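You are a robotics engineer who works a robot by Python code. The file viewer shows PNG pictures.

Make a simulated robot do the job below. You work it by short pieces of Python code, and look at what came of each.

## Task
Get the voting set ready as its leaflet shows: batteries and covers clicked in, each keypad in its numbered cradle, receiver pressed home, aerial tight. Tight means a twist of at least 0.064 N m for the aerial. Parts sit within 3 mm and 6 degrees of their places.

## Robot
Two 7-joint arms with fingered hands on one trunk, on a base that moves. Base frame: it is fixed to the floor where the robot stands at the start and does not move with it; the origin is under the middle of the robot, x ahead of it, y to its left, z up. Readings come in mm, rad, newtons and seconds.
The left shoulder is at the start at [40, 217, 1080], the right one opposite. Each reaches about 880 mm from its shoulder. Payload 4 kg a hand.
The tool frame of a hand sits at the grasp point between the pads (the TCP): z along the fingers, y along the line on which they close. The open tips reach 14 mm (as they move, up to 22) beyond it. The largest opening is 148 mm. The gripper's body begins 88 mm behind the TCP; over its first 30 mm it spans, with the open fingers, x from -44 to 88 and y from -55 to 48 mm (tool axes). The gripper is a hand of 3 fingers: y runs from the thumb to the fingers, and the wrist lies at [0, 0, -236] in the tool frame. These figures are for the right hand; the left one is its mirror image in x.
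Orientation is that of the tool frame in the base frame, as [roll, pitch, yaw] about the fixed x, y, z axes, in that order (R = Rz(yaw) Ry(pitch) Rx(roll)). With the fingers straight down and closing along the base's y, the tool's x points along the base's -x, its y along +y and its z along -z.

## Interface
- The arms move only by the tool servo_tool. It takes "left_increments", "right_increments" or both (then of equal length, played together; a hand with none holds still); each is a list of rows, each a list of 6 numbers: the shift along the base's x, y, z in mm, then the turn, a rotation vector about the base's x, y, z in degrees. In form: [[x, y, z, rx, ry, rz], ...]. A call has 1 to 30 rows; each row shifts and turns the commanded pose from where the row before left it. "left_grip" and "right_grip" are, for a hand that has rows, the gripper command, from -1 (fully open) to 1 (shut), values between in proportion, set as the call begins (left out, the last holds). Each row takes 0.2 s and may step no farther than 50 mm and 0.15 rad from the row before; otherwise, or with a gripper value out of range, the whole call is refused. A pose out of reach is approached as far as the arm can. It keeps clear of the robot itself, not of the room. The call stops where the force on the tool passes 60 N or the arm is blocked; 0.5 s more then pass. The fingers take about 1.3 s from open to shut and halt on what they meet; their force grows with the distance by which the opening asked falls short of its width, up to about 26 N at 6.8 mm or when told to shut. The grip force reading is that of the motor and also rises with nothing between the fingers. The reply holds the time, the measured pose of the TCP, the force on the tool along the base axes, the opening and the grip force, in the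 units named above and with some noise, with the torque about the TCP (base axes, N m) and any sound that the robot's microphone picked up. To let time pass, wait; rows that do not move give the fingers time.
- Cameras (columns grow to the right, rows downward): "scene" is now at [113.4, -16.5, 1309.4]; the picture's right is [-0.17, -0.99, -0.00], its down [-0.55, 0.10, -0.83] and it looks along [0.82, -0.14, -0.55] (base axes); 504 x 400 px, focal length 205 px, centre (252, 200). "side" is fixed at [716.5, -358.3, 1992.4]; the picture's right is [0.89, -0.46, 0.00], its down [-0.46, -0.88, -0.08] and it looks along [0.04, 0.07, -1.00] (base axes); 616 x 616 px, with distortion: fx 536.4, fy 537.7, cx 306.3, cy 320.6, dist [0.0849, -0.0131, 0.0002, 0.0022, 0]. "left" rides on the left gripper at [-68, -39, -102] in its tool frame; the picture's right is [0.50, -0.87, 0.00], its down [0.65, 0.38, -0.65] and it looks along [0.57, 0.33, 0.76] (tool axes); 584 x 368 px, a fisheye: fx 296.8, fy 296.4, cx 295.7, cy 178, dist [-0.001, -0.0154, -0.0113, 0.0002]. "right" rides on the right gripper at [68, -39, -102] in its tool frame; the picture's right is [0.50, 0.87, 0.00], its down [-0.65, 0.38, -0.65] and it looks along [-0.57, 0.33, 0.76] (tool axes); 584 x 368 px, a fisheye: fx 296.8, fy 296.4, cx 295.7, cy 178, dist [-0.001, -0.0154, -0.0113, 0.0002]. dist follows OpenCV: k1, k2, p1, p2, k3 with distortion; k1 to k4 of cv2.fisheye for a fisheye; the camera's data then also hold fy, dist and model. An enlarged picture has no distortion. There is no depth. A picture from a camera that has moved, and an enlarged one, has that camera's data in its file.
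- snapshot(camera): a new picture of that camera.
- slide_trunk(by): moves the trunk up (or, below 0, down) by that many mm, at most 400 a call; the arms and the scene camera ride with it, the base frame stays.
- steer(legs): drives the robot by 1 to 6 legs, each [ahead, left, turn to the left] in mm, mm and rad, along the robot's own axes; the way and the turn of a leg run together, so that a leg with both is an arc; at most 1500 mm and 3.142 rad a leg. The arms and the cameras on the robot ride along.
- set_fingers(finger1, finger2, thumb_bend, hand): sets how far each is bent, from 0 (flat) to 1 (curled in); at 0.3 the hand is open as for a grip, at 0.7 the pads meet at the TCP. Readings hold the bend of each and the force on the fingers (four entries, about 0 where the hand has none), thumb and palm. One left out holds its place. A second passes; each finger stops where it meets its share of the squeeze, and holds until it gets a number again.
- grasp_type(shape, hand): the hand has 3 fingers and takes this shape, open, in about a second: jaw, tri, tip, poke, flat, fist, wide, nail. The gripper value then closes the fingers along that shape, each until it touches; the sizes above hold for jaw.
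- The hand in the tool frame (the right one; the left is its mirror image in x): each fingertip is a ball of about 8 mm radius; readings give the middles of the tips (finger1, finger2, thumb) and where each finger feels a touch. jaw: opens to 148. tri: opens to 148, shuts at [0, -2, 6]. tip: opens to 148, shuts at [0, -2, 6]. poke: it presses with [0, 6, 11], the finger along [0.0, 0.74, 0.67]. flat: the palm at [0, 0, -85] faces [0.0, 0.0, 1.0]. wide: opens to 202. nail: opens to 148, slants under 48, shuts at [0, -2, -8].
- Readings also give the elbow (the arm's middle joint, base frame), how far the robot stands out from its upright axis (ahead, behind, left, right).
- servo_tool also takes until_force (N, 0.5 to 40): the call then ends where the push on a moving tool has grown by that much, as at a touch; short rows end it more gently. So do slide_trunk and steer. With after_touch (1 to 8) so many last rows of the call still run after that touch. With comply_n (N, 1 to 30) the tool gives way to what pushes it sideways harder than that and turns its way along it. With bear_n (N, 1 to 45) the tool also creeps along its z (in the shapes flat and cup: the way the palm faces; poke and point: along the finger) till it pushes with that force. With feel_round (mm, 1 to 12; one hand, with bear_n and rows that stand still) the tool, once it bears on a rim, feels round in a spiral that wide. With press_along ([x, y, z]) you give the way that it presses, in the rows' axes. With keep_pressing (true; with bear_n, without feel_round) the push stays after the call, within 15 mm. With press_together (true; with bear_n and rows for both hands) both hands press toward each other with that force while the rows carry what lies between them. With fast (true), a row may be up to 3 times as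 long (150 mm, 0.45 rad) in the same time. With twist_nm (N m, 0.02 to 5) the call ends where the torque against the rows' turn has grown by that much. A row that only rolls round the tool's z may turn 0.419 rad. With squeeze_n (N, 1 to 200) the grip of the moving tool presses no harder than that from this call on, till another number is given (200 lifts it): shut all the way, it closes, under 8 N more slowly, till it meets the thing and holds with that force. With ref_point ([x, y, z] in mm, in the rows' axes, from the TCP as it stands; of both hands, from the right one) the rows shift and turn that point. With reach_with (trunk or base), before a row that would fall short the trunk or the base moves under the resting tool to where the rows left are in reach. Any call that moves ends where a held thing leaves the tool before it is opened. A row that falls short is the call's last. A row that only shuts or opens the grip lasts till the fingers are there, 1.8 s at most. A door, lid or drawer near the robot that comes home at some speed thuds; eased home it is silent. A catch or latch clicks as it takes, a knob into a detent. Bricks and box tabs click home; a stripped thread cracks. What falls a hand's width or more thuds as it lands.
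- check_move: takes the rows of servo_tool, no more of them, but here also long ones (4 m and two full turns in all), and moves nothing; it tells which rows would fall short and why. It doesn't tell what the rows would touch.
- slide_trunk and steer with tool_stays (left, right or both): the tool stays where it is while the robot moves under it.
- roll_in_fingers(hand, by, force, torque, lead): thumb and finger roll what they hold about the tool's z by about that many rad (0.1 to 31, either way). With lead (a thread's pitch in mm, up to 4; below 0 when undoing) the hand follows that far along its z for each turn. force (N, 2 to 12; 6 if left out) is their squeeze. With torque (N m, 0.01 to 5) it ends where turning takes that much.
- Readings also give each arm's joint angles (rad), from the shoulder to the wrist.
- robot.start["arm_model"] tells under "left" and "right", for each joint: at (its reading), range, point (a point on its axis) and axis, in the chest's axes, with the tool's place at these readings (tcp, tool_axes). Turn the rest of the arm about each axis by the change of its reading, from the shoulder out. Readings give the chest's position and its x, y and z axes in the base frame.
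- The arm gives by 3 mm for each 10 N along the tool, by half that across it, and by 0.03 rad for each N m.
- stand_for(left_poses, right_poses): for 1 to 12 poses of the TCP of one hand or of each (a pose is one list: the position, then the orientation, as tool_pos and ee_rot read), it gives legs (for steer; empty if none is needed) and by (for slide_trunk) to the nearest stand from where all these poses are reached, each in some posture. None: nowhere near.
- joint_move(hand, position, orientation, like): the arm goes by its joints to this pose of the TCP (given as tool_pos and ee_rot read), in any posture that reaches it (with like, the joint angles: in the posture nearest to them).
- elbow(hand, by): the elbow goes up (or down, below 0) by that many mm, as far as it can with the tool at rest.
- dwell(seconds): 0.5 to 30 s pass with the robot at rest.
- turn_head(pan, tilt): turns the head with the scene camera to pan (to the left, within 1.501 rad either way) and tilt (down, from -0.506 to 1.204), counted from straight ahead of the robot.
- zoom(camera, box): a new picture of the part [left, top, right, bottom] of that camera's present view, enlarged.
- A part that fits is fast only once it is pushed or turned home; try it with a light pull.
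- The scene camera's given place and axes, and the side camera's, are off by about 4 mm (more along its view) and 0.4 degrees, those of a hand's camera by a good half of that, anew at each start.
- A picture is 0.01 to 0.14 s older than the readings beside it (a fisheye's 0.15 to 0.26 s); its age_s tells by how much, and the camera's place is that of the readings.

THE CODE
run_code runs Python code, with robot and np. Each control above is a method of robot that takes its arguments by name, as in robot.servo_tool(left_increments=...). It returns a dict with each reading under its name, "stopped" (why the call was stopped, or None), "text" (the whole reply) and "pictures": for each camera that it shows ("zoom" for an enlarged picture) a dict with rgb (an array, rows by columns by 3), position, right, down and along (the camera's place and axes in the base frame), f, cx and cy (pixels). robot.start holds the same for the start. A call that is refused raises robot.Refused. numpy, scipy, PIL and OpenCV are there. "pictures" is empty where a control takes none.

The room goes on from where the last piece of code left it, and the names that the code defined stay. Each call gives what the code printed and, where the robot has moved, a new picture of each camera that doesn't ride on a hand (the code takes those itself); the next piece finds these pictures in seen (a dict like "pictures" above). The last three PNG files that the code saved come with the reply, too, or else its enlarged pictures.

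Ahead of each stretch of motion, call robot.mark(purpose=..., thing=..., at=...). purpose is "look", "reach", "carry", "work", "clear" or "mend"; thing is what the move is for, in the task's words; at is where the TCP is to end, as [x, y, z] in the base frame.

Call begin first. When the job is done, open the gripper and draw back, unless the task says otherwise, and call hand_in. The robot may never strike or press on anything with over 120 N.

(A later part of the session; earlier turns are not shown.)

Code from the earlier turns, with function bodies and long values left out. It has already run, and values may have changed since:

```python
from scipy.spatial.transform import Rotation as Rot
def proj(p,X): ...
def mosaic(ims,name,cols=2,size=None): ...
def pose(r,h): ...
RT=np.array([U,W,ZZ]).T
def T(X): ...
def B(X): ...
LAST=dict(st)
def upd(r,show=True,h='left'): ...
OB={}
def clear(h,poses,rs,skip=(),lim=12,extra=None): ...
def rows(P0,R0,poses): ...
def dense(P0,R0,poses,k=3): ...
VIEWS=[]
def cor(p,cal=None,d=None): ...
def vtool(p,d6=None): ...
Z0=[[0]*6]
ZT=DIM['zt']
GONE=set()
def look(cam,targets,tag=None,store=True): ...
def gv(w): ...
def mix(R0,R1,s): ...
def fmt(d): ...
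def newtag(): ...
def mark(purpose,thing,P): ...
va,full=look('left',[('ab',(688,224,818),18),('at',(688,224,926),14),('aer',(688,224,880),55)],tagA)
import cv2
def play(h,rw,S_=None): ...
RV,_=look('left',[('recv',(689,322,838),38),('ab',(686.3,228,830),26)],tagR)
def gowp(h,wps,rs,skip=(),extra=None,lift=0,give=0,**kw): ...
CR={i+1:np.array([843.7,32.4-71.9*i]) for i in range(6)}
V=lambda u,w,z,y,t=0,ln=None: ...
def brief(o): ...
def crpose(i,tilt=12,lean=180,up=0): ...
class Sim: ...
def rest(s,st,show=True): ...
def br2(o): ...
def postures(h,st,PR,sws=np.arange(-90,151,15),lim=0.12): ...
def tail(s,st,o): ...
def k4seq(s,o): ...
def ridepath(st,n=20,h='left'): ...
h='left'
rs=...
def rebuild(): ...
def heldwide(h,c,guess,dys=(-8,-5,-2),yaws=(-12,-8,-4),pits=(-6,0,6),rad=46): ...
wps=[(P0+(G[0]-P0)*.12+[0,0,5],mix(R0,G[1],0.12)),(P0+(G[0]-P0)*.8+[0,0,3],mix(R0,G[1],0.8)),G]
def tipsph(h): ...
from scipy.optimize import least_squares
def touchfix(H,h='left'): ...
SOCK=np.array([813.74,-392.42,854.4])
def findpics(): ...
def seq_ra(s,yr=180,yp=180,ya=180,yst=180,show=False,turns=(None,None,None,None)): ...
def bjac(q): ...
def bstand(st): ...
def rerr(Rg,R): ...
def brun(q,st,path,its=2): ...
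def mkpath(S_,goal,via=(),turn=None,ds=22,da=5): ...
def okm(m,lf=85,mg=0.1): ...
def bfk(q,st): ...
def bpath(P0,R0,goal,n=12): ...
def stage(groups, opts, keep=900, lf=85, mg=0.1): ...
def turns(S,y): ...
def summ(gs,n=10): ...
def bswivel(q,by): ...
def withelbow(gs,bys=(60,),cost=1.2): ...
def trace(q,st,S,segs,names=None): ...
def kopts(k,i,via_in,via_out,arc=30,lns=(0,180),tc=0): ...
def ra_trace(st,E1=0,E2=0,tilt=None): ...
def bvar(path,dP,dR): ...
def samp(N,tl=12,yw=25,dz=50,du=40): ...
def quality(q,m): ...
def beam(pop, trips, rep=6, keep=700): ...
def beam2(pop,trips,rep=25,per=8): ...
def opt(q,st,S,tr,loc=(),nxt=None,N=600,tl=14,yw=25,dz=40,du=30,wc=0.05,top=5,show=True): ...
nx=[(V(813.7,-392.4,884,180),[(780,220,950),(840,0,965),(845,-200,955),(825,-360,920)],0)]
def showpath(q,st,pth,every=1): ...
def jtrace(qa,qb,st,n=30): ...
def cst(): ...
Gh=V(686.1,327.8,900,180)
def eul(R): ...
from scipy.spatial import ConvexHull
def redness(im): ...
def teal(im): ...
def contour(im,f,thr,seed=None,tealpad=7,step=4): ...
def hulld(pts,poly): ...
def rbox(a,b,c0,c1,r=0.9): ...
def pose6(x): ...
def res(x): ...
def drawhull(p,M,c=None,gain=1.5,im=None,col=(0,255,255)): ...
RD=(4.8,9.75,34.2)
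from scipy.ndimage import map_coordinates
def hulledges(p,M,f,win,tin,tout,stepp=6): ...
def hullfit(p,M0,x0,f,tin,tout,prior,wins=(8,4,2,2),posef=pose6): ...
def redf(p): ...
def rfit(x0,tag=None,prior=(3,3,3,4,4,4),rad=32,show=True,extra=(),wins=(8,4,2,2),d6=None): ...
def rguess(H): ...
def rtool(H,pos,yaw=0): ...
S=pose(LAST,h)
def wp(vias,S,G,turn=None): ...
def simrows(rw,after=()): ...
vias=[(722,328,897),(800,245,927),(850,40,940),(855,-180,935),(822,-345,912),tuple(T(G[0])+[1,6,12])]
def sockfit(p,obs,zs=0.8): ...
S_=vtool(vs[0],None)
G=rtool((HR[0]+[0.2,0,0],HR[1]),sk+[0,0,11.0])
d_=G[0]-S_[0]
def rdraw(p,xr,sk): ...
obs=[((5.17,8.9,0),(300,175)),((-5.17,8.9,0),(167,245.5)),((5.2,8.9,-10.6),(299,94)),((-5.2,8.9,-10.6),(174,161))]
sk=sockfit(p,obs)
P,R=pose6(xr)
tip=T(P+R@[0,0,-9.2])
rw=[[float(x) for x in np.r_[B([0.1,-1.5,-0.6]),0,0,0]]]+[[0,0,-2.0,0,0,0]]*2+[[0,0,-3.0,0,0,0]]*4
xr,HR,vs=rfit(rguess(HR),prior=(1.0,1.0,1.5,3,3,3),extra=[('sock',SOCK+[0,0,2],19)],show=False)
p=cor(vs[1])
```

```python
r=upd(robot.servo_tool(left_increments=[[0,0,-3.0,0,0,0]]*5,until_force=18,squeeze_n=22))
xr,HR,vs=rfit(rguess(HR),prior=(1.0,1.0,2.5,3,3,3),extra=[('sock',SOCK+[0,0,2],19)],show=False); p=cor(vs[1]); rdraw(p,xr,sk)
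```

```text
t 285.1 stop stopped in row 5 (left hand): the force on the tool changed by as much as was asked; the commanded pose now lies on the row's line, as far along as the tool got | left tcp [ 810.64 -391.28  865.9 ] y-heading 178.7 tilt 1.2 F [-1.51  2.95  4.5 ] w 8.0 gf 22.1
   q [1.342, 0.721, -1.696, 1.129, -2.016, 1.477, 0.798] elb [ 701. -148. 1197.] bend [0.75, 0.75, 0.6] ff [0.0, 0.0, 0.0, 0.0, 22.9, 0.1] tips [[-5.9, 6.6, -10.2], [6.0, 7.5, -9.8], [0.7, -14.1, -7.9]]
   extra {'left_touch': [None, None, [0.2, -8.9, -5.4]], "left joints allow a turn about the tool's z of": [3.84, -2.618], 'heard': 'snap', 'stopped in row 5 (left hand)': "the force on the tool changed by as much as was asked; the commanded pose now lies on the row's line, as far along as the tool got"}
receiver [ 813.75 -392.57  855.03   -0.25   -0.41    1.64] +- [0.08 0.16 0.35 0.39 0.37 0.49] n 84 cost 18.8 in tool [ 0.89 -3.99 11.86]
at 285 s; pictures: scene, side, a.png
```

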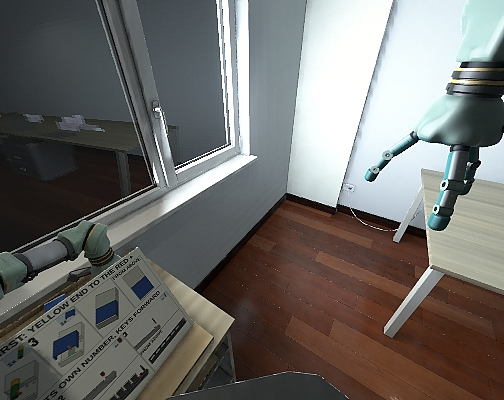

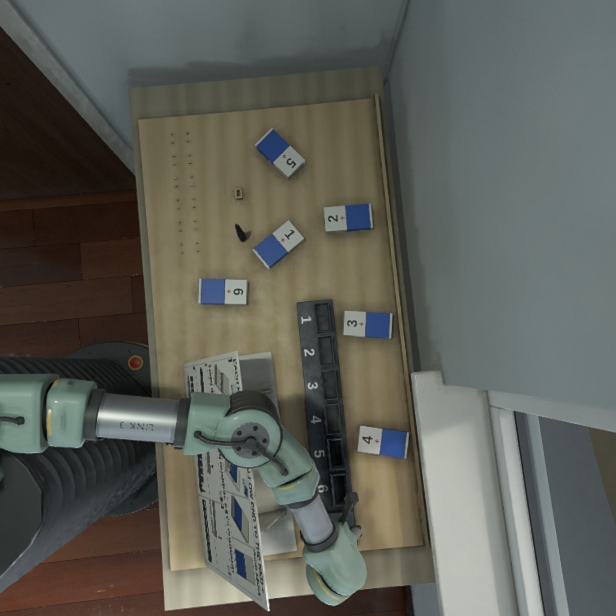

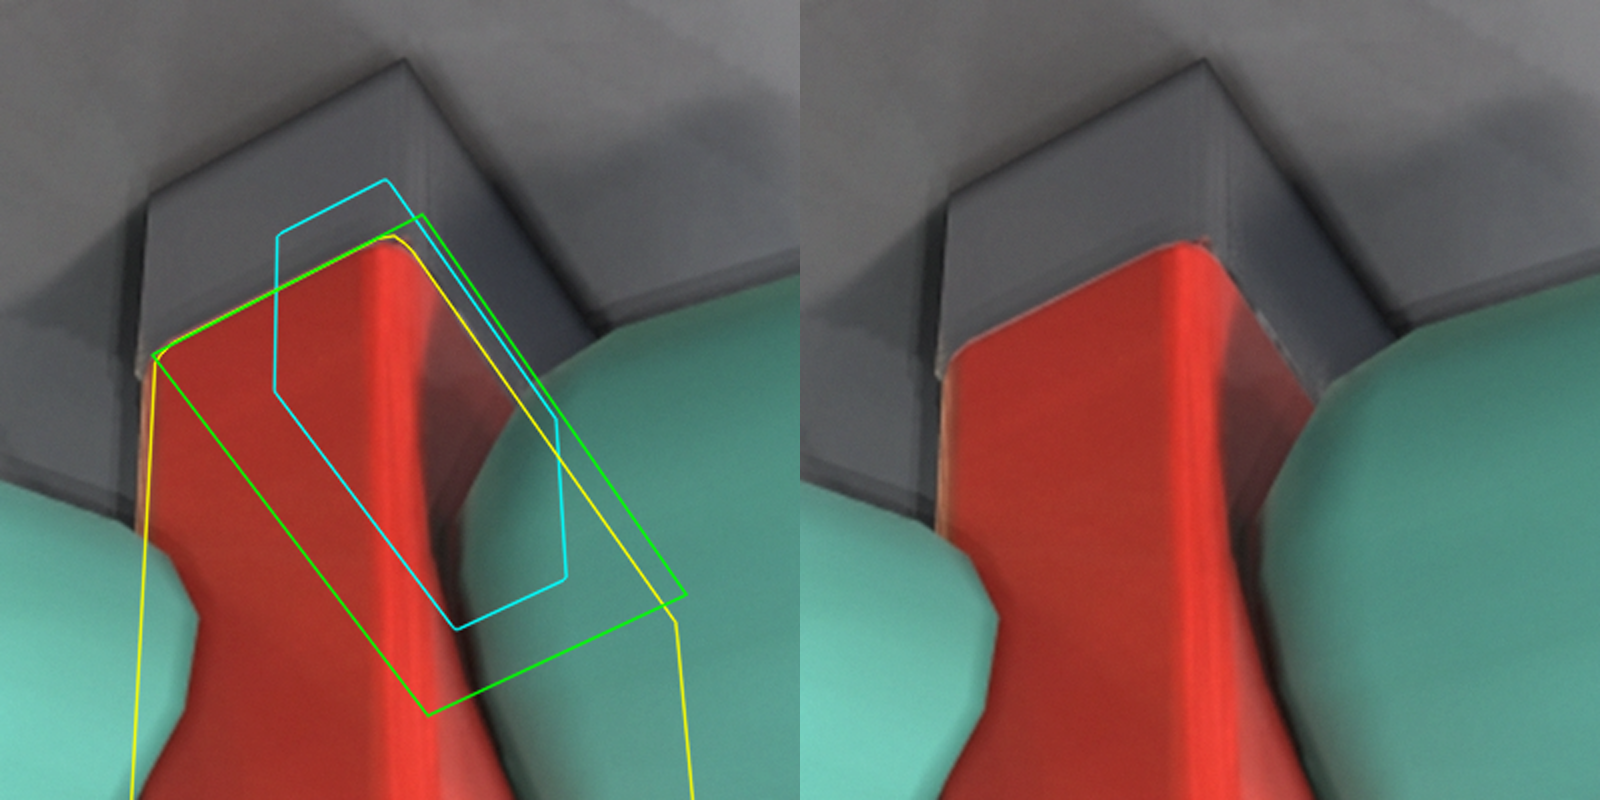

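```python
r=upd(robot.servo_tool(left_increments=[[0,0,1.5,0,0,0]]*3+Z0*2,until_force=7.5))
xr,HR,vs=rfit(np.array([813.75,-392.57,855.03,0,0,0]),prior=(1.0,1.0,1.5,1,1,1),extra=[('sock',SOCK+[0,0,2],19)],show=False); p=cor(vs[1]); rdraw(p,xr,sk)
```

```text
t 286.2 stop None | left tcp [ 809.19 -391.97  868.  ] y-heading 178.3 tilt 1.5 F [ 2.72 -2.47 -3.6 ] w 7.0 gf 21.9
   q [1.347, 0.723, -1.7, 1.138, -2.018, 1.489, 0.798] elb [ 702. -148. 1196.] bend [0.75, 0.75, 0.6] ff [0.0, 0.1, 0.0, 0.0, 22.1, 0.1] tips [[-5.5, 6.4, -8.9], [5.8, 6.0, -10.3], [0.7, -14.1, -7.9]]
   extra {'left_mean force': [1.12, -2.77, -3.26], 'left_touch': [None, None, [0.0, -9.9, -5.2]], 'right_mean force': [0.26, 0.15, -0.33], "left joints allow a turn about the tool's z of": [3.84, -2.618]}
receiver [ 813.66 -393.07  855.21   -0.28   -0.81    1.09] +- [0.1  0.15 0.3  0.31 0.23 0.34] n 100 cost 22.9 in tool [ 0.95 -4.42 12.28]
at 286 s; pictures: scene, side, a.png
```

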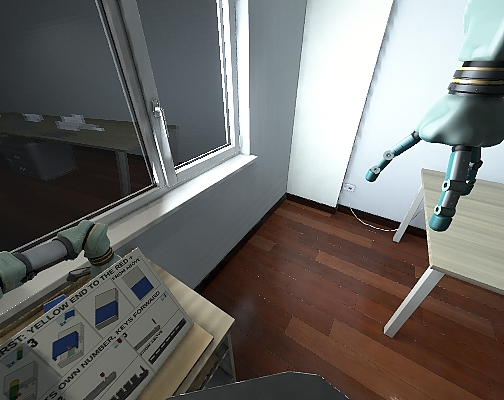

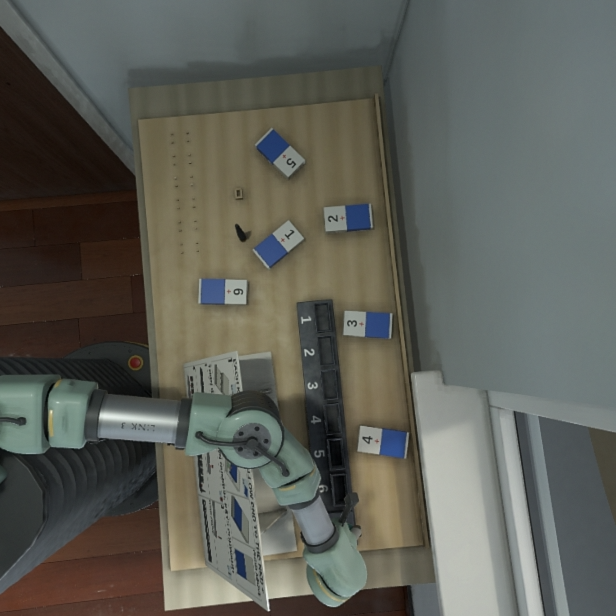

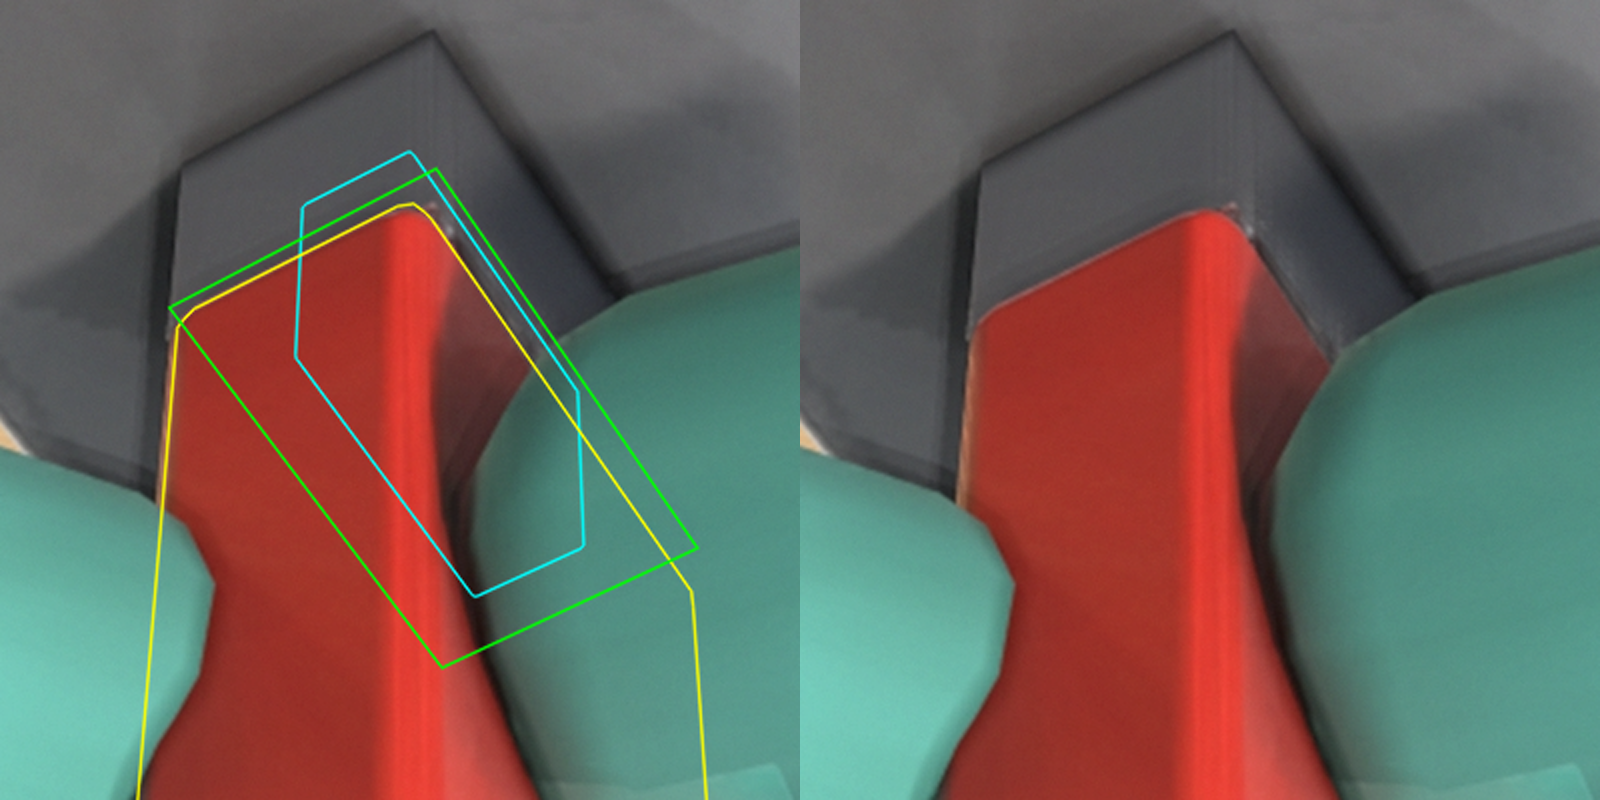

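```python
def hulledges2(p,M,f,win,good,stepp=6,mind=0.2):
    pr=proj(p,M); hl=pr[ConvexHull(pr).vertices]; ctr=hl.mean(0); out=[]; ts=np.arange(-win-7,win+5.1,0.5); Hh,Ww=f.shape; im=cv2.GaussianBlur(p['rgb'].astype(np.float32),(0,0),1.2)
    L=np.r_[0,np.cumsum(np.linalg.norm(np.roll(hl,-1,0)-hl,axis=1))]
    for s in np.arange(0,L[-1],stepp):
        i=np.searchsorted(L,s,'right')-1; a,b=hl[i],hl[(i+1)%len(hl)]; t=(b-a)/(L[i+1]-L[i]); x=a+t*(s-L[i]); n=np.array([t[1],-t[0]]); n*=np.sign(n@(x-ctr)); X=x+ts[:,None]*n
        if X.min()<1 or X[:,0].max()>Ww-2 or X[:,1].max()>Hh-2: continue
        v=map_coordinates(f,[X[:,1],X[:,0]],order=1); g=-np.gradient(np.convolve(v,np.ones(3)/3,'same')); g[:11]=0; g[-7:]=0; j=np.argmax(g)
        if v[j-6]-v[j+6]<mind or g[j]<=0: continue
        ci=im[int(round(X[j-9,1])),int(round(X[j-9,0]))]; co=im[int(round(X[j+6,1])),int(round(X[j+6,0]))]
        if not good(ci,co): continue
        w=np.maximum(g[j-3:j+4]-g[j]*.4,0); out.append(x+n*(ts[j-3:j+4]@w/w.sum()))
    return np.array(out).reshape(-1,2)
isteal=lambda c:c[1]>c[0]*1.25+2
agood=lambda ci,co:(not isteal(ci)) and ((ci.max()<62 and ci.max()-ci.min()<12) or ci[0]>2.2*ci[2])
def darkf(p): return cv2.GaussianBlur(-np.log(p['rgb'][...,2].astype(np.float32)+14),(0,0),0.8)
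_an=np.linspace(0,2*np.pi,36,endpoint=False)
def lathe(prof): return np.array([[r_*np.cos(a_),r_*np.sin(a_),z_] for r_,z_ in prof for a_ in _an])
AV=[[v_ for v_ in VIEWS if v_['name']=='ab' and v_['t']==270.5][0],RV[1],va[2],va[0]]; AVc=[cor(v_) for v_ in AV]
def amod(x,j): return B(np.r_[x[:2]+(x[7+2*(j-1):9+2*(j-1)] if 0<j<3 else x[9:11] if j==3 else 0),ZT])+lathe([(x[2],0),(x[3],x[4]),(x[5],x[6])])
x0=np.r_[684.4,227.7,8,8,35,3.5,111,1.9,0.3,1.9,0.3]; x=x0.copy()
for win in (14,8,4,2):
    CP=[hulledges2(p,amod(x,j),darkf(p),win,agood) for j,p in enumerate(AVc)]
    def res(x): return np.concatenate([(hulld(c,proj(p,amod(x,j)))-.5)*np.linalg.norm(B([686,228,850])-p['position'])/p['f']/0.12/np.sqrt(max(1,len(c)/30)) for j,(p,c) in enumerate(zip(AVc,CP)) if len(c)]+[(x-x0)/np.r_[2,2,1,1,15,1,2,2,2,2,2]])
    x=least_squares(res,x,loss='cauchy',f_scale=max(1,win/3)).x
print(x.round(2),[len(c) for c in CP]); mosaic([drawhull(p,amod(x,j),c) for j,(p,c) in enumerate(zip(AVc,CP))],'a.png',cols=2)
```

```text
[684.1  228.04   7.81   7.87  41.31   3.83 111.1    0.7   -0.88   2.34  -0.81] [126, 141, 131, 109]
at 286 s; pictures: a.png
```

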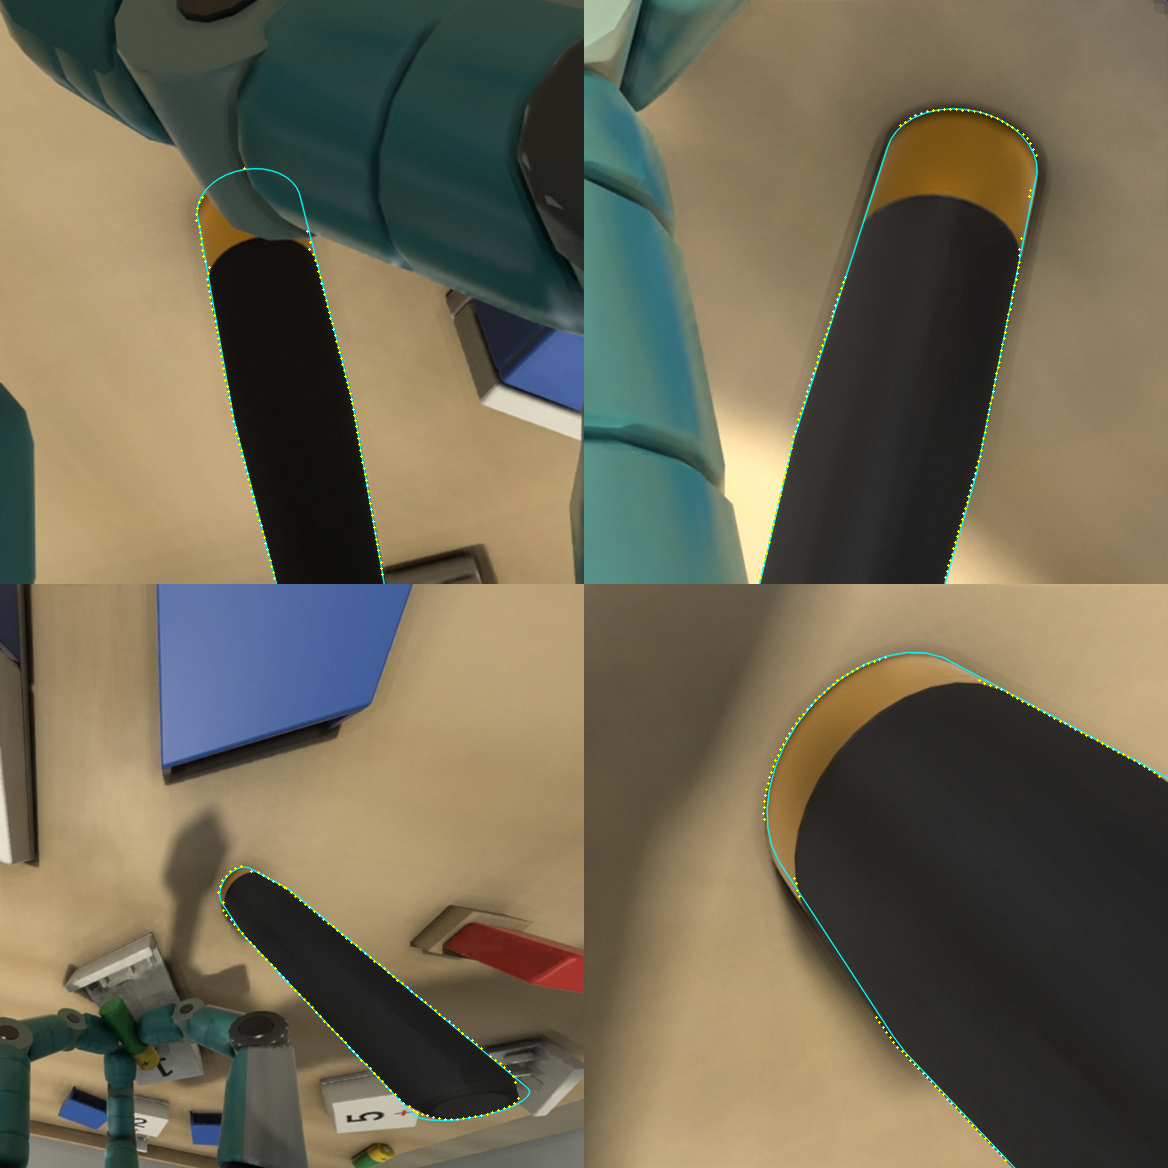

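```python
AP=[(7.83,0),(7.87,41.3),(3.8,110.3),(3.0,111.2)]; AM0=lathe(AP)
_rb3=rebuild
def rebuild():
    _rb3(); OB['recv2']=(np.array([813.7,-392.4,866.5]),np.array([5.2,9.8,22.7]),np.eye(3))
    if 'aerial2' in GONE: OB['aerial2']=(np.array([849.8,-428,900.]),np.array([6.,6.,56.]),np.eye(3))
    for i in SEATED: OB['seat%d'%i]=(np.array([CR[i][0],CR[i][1],874.]),np.array([11.5,27.2,52.]),np.eye(3))
SEATED=set(); rebuild()
S=pose(LAST,h); YA=295; ZA=ZT+59-7.5
Gh=V(684.1,228,945,YA); G=V(684.1,228,ZA,YA)
vias=[tuple(T(S[0])+[2,2,32]),(828,-345,930),(852,-180,950),(835,30,962),(750,180,962),(692,224,952)]
wps=wp(vias,S,Gh,turn=110)+[(Gh[0]-[0,0,25],Gh[1]),G]
rs=[(25,-8)]*3; rw=gowp(h,wps,rs,v=45,skip=('aerial',)); print(fmt(clear(h,dense(*S,play(h,rw)),rs,lim=30)))
St=V(849.8,-428,ZA+(854.1-ZT),YA)
nx=[(V(688,226,ZA+30,YA),[],None),(V(849.8,-428,935,YA),[(790,130,955),(855,-20,965),(870,-250,960),(860,-400,945)],0),(St,[],None),(V(849.8,-428,ZA+32,YA-300),[],-300)]
simrows(rw,nx)
print(fmt(clear(h,[V(849.8,-428,ZA+32,y_) for y_ in range(0,360,10)],[(15,-8)]*3,lim=40)),fmt(clear(h,[V(849.8,-428,ZA+32,y_) for y_ in range(0,360,10)],[(22,-8)]*3,lim=40)))
```

```text
Traceback (most recent call last):
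  File "code271", line 7, in <module>
    SEATED=set(); rebuild()
                  ~~~~~~~^^
  File "code271", line 4, in rebuild
    _rb3(); OB['recv2']=(np.array([813.7,-392.4,866.5]),np.array([5.2,9.8,22.7]),np.eye(3))
    ~~~~^^
  File "code214", line 3, in rebuild
    _rb2(); OB['sill']=(np.array([1117.,-704,864]),np.array([100.,600,13]),np.eye(3)); box('rail',1013,30,0,-4.5,4.5,480,ZT,830.5)
    ~~~~^^
  File "code119", line 5, in rebuild
    if 'recv' in GONE: OB.pop('recv')
                       ~~~~~~^^^^^^^^
KeyError: 'recv'
at 286 s; pictures: none, as the robot has not moved
```

```python
def rebuild():
    OB['recv']=(np.array([686.,328,817]),np.array([8.,12,5]),np.eye(3)); _rb3(); OB['stand']=(np.array([685.,328,817]),np.array([8.,12,5]),np.eye(3)); OB['recv2']=(np.array([813.7,-392.4,866.5]),np.array([5.2,9.8,22.7]),np.eye(3))
    if 'aerial2' in GONE: OB['aerial2']=(np.array([849.8,-428,900.]),np.array([6.,6.,56.]),np.eye(3))
    for i in SEATED: OB['seat%d'%i]=(np.array([CR[i][0],CR[i][1],874.]),np.array([11.5,27.2,52.]),np.eye(3))
SEATED=set(); rebuild()
S=pose(LAST,h); YA=295; ZA=ZT+59-7.5
Gh=V(684.1,228,945,YA); G=V(684.1,228,ZA,YA)
vias=[tuple(T(S[0])+[2,2,32]),(828,-345,930),(852,-180,950),(835,30,962),(750,180,962),(692,224,952)]
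wps=wp(vias,S,Gh,turn=110)+[(Gh[0]-[0,0,25],Gh[1]),G]
rs=[(25,-8)]*3; rw=gowp(h,wps,rs,v=45,skip=('aerial',)); print(fmt(clear(h,dense(*S,play(h,rw)),rs,lim=30)))
St=V(849.8,-428,ZA+(854.1-ZT),YA)
nx=[(V(688,226,ZA+30,YA),[],None),(V(849.8,-428,935,YA),[(790,130,955),(855,-20,965),(870,-250,960),(860,-400,945)],0),(St,[],None),(V(849.8,-428,ZA+32,YA-300),[],-300)]
simrows(rw,nx)
print(fmt(clear(h,[V(849.8,-428,ZA+32,y_) for y_ in range(0,360,10)],[(15,-8)]*3,lim=40)),fmt(clear(h,[V(849.8,-428,ZA+32,y_) for y_ in range(0,360,10)],[(22,-8)]*3,lim=40)))
```

```text
20 rows; clear {'recv2': (7.6, 1, 10)}
  chk: every row is in reach
  sim: q end [ 1.68  2.24 -2.13  1.66 -2.05  1.3   1.94] max err 0.0 elbow end [ 439.  271. 1226.] w range -146.0 275.0 zmin 1206.0 leaf 110
{'aerial': 9.7, 'dock': 25.9, 'recv2': 7.6}
  sim [ 1.67  2.22 -2.13  1.65 -2.04  1.3   1.94] e0 lf101 mg0.31 ew276 [ 440.  272. 1227.]
   0      [ 1.6   2.23 -2.02  1.68 -2.03  1.36  1.93] e0 lf259 mg0.34 sp0.05 [ 438.  274. 1244.]
   1      [ 1.47  0.56 -1.74  0.79 -1.96  1.62  2.58] e0 lf138 mg0.38 sp0.08 [ 691. -205. 1227.]
   2      [ 1.41  0.54 -1.73  0.74 -1.95  1.57  2.58] e0 lf116 mg0.42 sp0.03 [ 686. -212. 1209.]
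   3      [ 1.46  0.51 -1.95  0.71 -1.72  1.45 -2.64] e0 lf116 mg0.36 sp0.09 [ 684. -221. 1218.]
{'recv2': 8.9} {'recv2': 8.1}
at 286 s; pictures: scene, side
```

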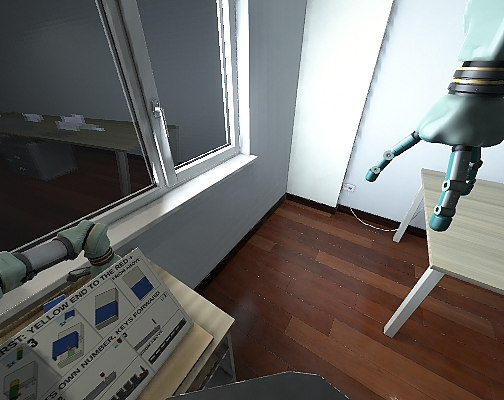

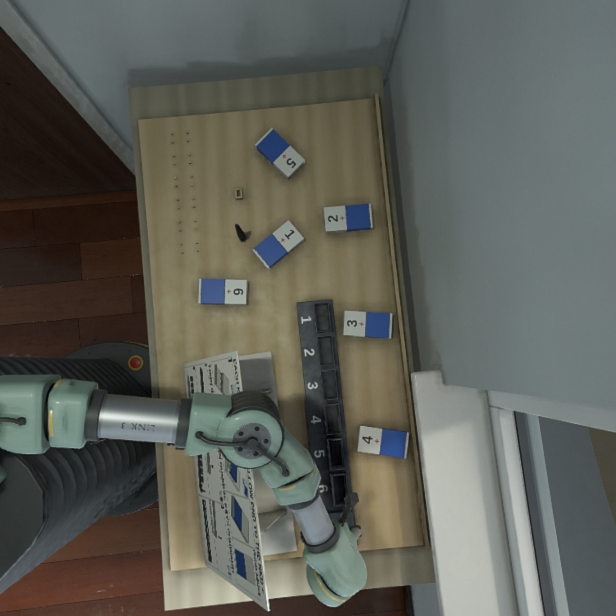

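```python
Gh=V(684.1,228,938,YA); vias=[tuple(T(S[0])+[1,1,30]),(826,-350,928),(852,-180,948),(835,30,960),(750,180,960),(692,223,950)]
rw=Z0*3+gowp(h,wp(vias,S,Gh,turn=110),rs,v=45)
mark('clear','receiver',S[0]+[0,0,35]); mark('reach','aerial',G[0])
r=upd(robot.servo_tool(left_increments=rw,left_grip=gv(35)))
def apose(x): return B(x[:3]),RT@Rot.from_rotvec(np.radians([x[3],x[4],0])).as_matrix()
def afit(x0,prior=(3,3,.5,.2,.2),extra=(),wins=(12,6,3,2),show=True,parts=((18,26),(58,30),(95,24)),d6=None):
    x=np.array(x0,float); P,R=apose(x); vs,full=look(h,[('aer%d'%z_,T(P+R@[0,0,z_]),r_) for z_,r_ in parts]+list(extra),newtag()); av=[cor(v_,None,d6) for v_ in vs if v_['name'].startswith('aer')]; F=[darkf(p) for p in av]
    for win in wins:
        P,R=apose(x); CP=[hulledges2(p,P+AM0@R.T,f_,win,agood,stepp=8) for p,f_ in zip(av,F)]
        def res(x):
            P,R=apose(x); out=[(x-x0)/np.array(prior)]
            for p,c,(z_,r_) in zip(av,CP,parts):
                if len(c): e=(hulld(c,proj(p,P+AM0@R.T))-.5)*np.linalg.norm(P+R@[0,0,z_]-p['position'])/p['f']/0.1; cc=max(1.2,win/2); out.append(np.sign(e)*cc*np.sqrt(np.log1p((e/cc)**2))/np.sqrt(max(1,len(c)/30)))
            return np.concatenate(out)
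        s_=least_squares(res,x); x=s_.x
    P,R=apose(x); Pt,Rt=vtool(vs[0],d6); H=(Rt.T@(P-Pt),Rt.T@R[:,2]); print('aerial',x.round(2),'+-',np.sqrt(np.diag(np.linalg.inv(s_.jac.T@s_.jac))).round(2),[len(c) for c in CP],'cost %.1f'%s_.cost,'| base in tool',H[0].round(2),'axis',H[1].round(3))
    if show: mosaic([drawhull(p,P+AM0@R.T,c) for p,c in zip(av,CP)]+[np.clip(v_['rgb']*1.4,0,255).astype(np.uint8) for v_ in vs[len(av):]]+[full],'a.png',cols=3)
    return x,H,vs
xa,HA,vs=afit([684.1,228,ZT,0,0])
```

```text
19 rows; clear {'aerial': (21.3, 56, 10), 'recv2': (7.6, 0, 20)}
  chk: every row is in reach
  sim: q end [ 1.5   2.28 -1.87  1.75 -2.    1.44  1.89] max err 0.0 elbow end [ 427.  276. 1271.] w range -147.0 276.0 zmin 1206.0 leaf 110
t 293.4 stop None | left tcp [684.81 228.19 939.2 ] y-heading 295.0 tilt 0.2 F [-0.89  0.07 -0.2 ] w 34.4 gf 0.1
   q [1.499, 2.279, -1.857, 1.751, -2.004, 1.449, 1.89] elb [ 424.  279. 1268.] bend [0.65, 0.65, 0.54] ff [0.0, 0.0, 0.0, 0.0, 0.0, 0.0] tips [[-22.3, 13.2, -7.8], [21.9, 12.9, -8.0], [0.3, -26.1, -7.8]]
   extra {"left joints allow a turn about the tool's z of": [4.887, -1.571]}
aerial [684.94 226.47 813.01  -0.03  -0.08] +- [0.11 0.03 0.34 0.03 0.09] [50, 80, 91] cost 23.2 | base in tool [ -1.01   0.98 126.14] axis [ 0.  0. -1.]
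at 293 s; pictures: scene, side, a.png
```

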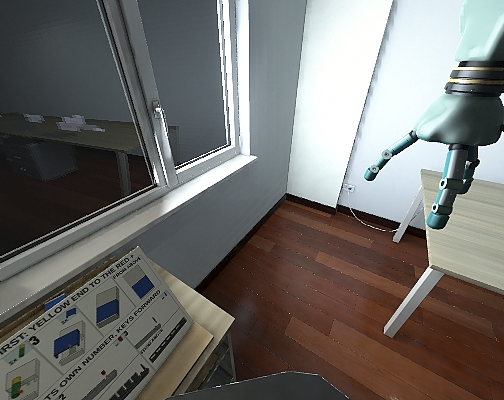

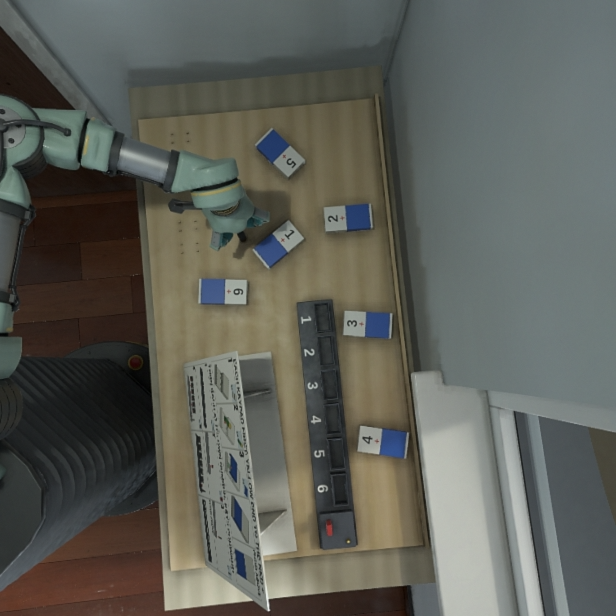

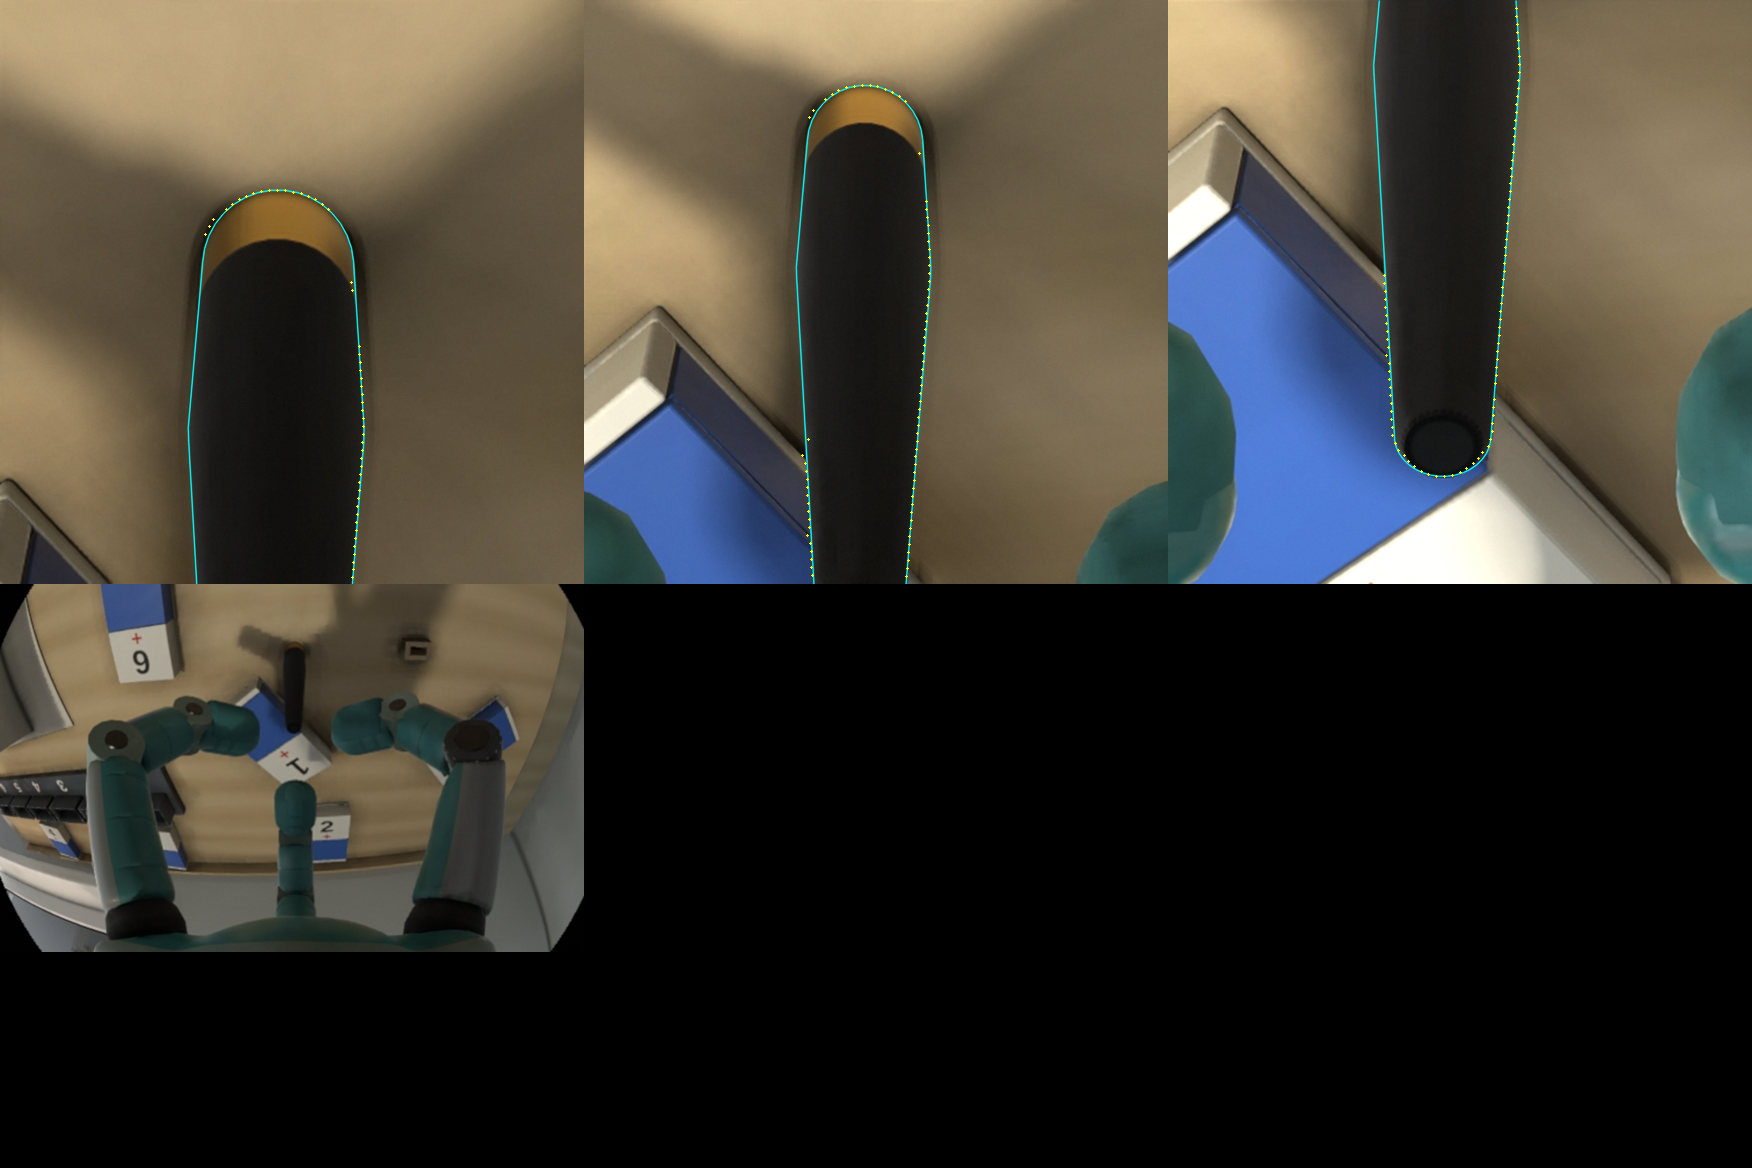

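```python
def darkf(p): return cv2.GaussianBlur(-np.log(p['rgb'][...,2].astype(np.float32)+0.35*p['rgb'][...,1]+10),(0,0),0.8)
hulledges2.__defaults__=(6,0.13)
S_=vtool(vs[0],None); G=V(xa[0],xa[1],ZA+0.8,YA); d_=G[0]-S_[0]; fr=np.cumsum([0.16,0.3,0.3,0.17,0.07]); rw=rows(*S_,[(S_[0]+d_*[min(1,f_*3),min(1,f_*3),f_],mix(S_[1],G[1],min(1,f_*3))) for f_ in fr]); print(np.array(rw).round(1))
r=upd(robot.servo_tool(left_increments=rw))
xa,HA,vs=afit([xa[0],xa[1],ZT,0,0],parts=((18,26),(55,26),(88,22)))
```

```text
[[ -0.2  -0.6 -12.    0.1   0.1  -0. ]
 [ -0.2  -0.7 -22.5   0.1   0.1  -0.1]
 [  0.    0.  -22.5   0.    0.    0. ]
 [  0.    0.  -12.8   0.    0.    0. ]
 [  0.    0.   -5.3   0.    0.    0. ]]
t 294.9 stop None | left tcp [682.73 228.   864.5 ] y-heading 295.0 tilt 0.2 F [ 0.26 -0.11  0.9 ] w 34.4 gf 0.1
   q [1.679, 2.239, -2.128, 1.656, -2.053, 1.299, 1.941] elb [ 435.  273. 1230.] bend [0.65, 0.65, 0.54] ff [0.1, 0.1, 0.0, 0.0, 0.0, 0.0] tips [[-22.3, 13.2, -7.8], [21.9, 12.9, -8.0], [0.3, -26.1, -7.8]]
   extra {"left joints allow a turn about the tool's z of": [5.061, -1.571]}
aerial [683.9  227.69 811.21   0.03   0.23] +- [0.09 0.04 0.15 0.03 0.13] [91, 127, 147] cost 35.4 | base in tool [ 0.55  0.14 53.9 ] axis [ 0.01  0.01 -1.  ]
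at 295 s; pictures: scene, side, a.png
```

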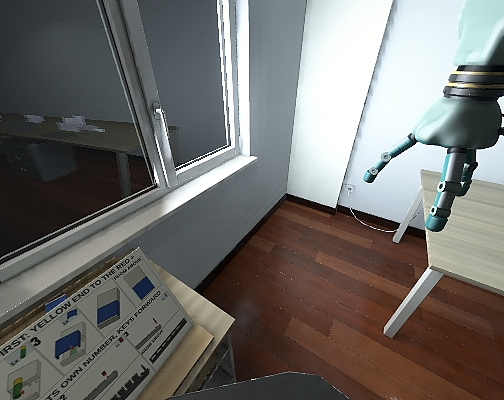

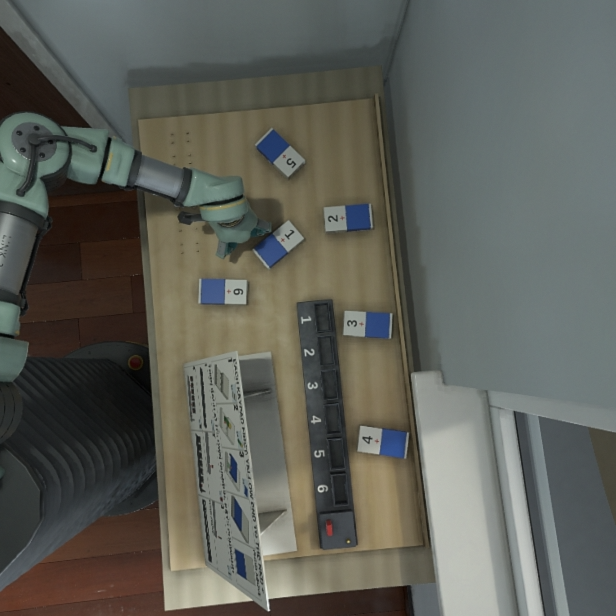

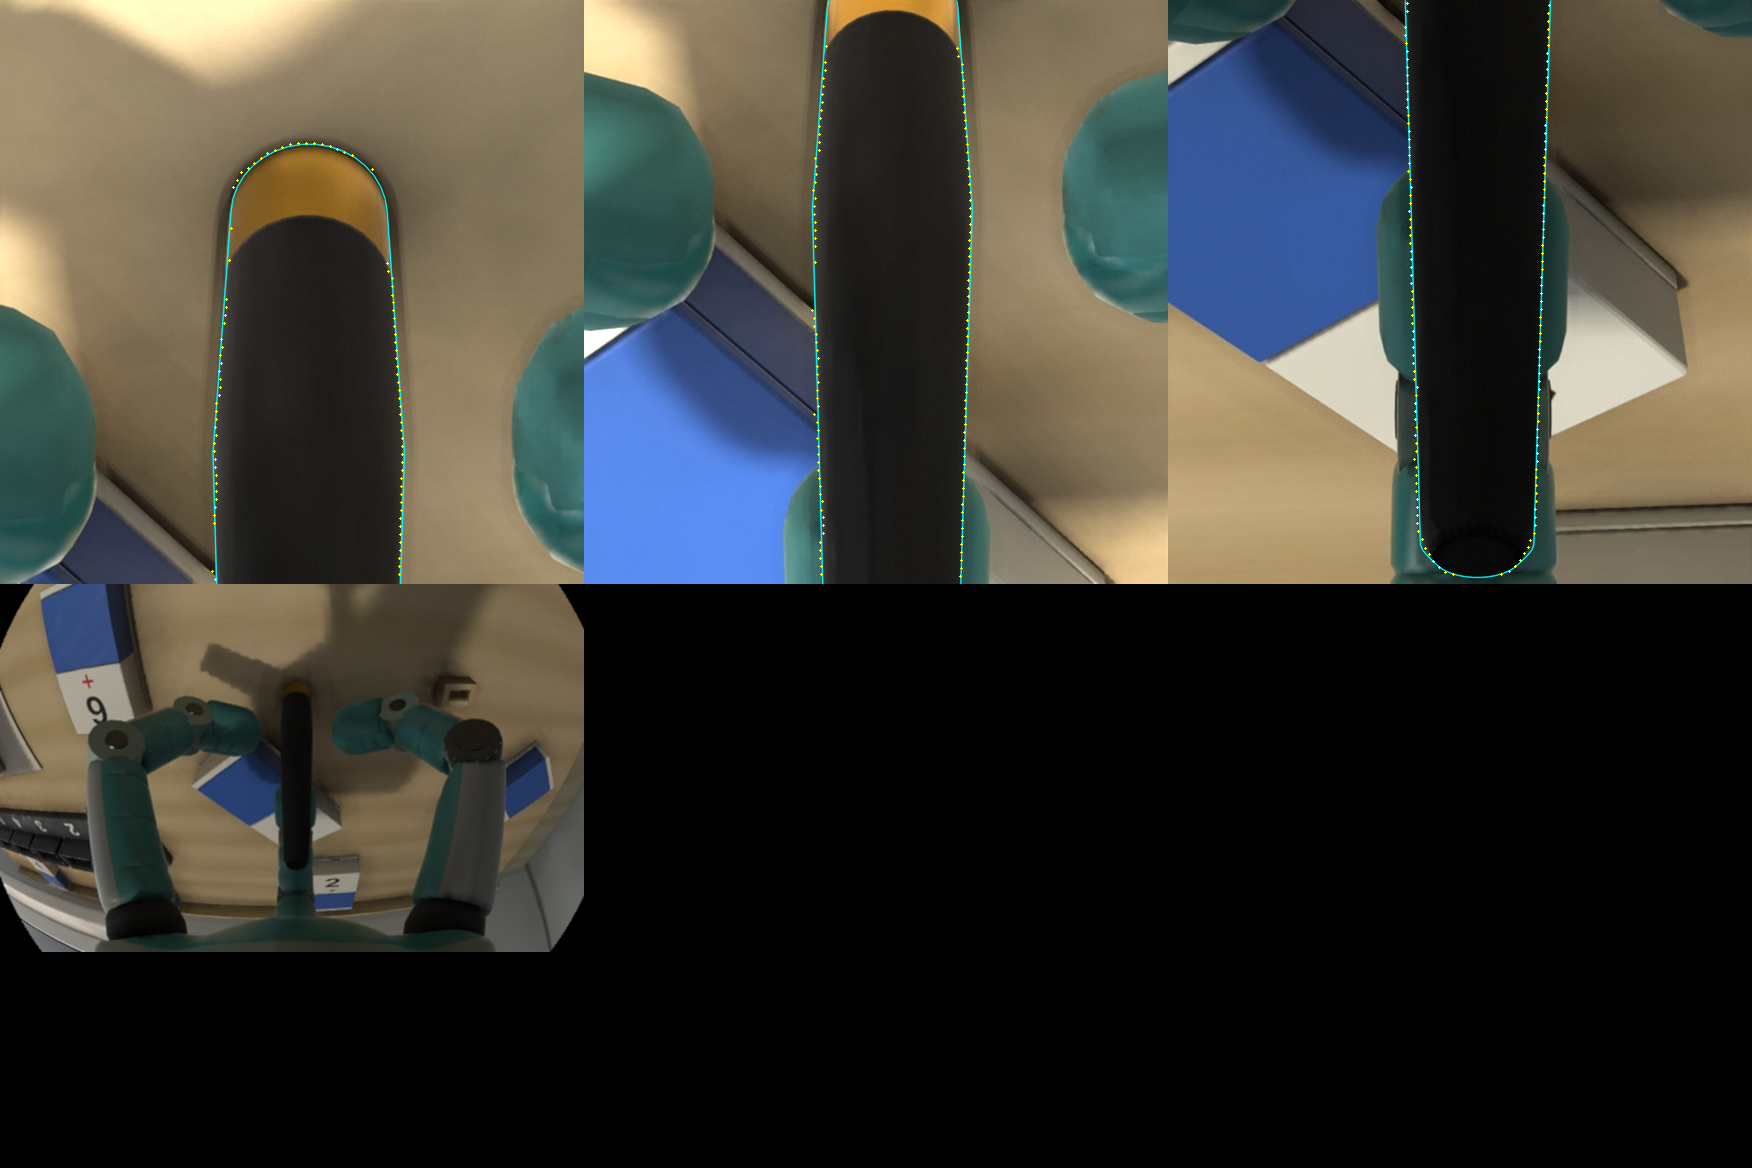

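```python
r=upd(robot.servo_tool(left_increments=Z0*4,left_grip=1,squeeze_n=7))
xa,HA,vs=afit(xa,prior=(3,3,1,3,3),parts=((18,26),(55,26),(88,22)))
```

```text
t 297.0 stop None | left tcp [682.95 227.98 864.4 ] y-heading 295.0 tilt 0.2 F [0.33 0.24 0.8 ] w 11.0 gf 7.2
   q [1.679, 2.239, -2.128, 1.656, -2.053, 1.299, 1.941] elb [ 435.  273. 1230.] bend [0.73, 0.73, 0.6] ff [5.6, 5.6, 0.0, 0.0, 4.5, 0.0] tips [[-9.9, 6.1, -9.4], [11.2, 5.7, -10.0], [-0.2, -14.0, -9.4]]
   extra {'left_mean force': [-0.06, -0.11, 0.02], 'left_touch': [[-5.3, 3.0, -6.8], [6.9, 1.7, -7.7], [-0.3, -8.0, -9.3]], 'right_mean force': [-0.06, -0.17, -0.04], "left joints allow a turn about the tool's z of": [5.061, -1.571]}
aerial [683.25 227.9  813.92  -0.81   1.12] +- [0.28 0.04 0.45 0.07 1.02] [45, 77, 122] cost 37.2 | base in tool [-0.23 -0.35 51.06] axis [ 0.03 -0.   -1.  ]
at 297 s; pictures: scene, side, a.png
```

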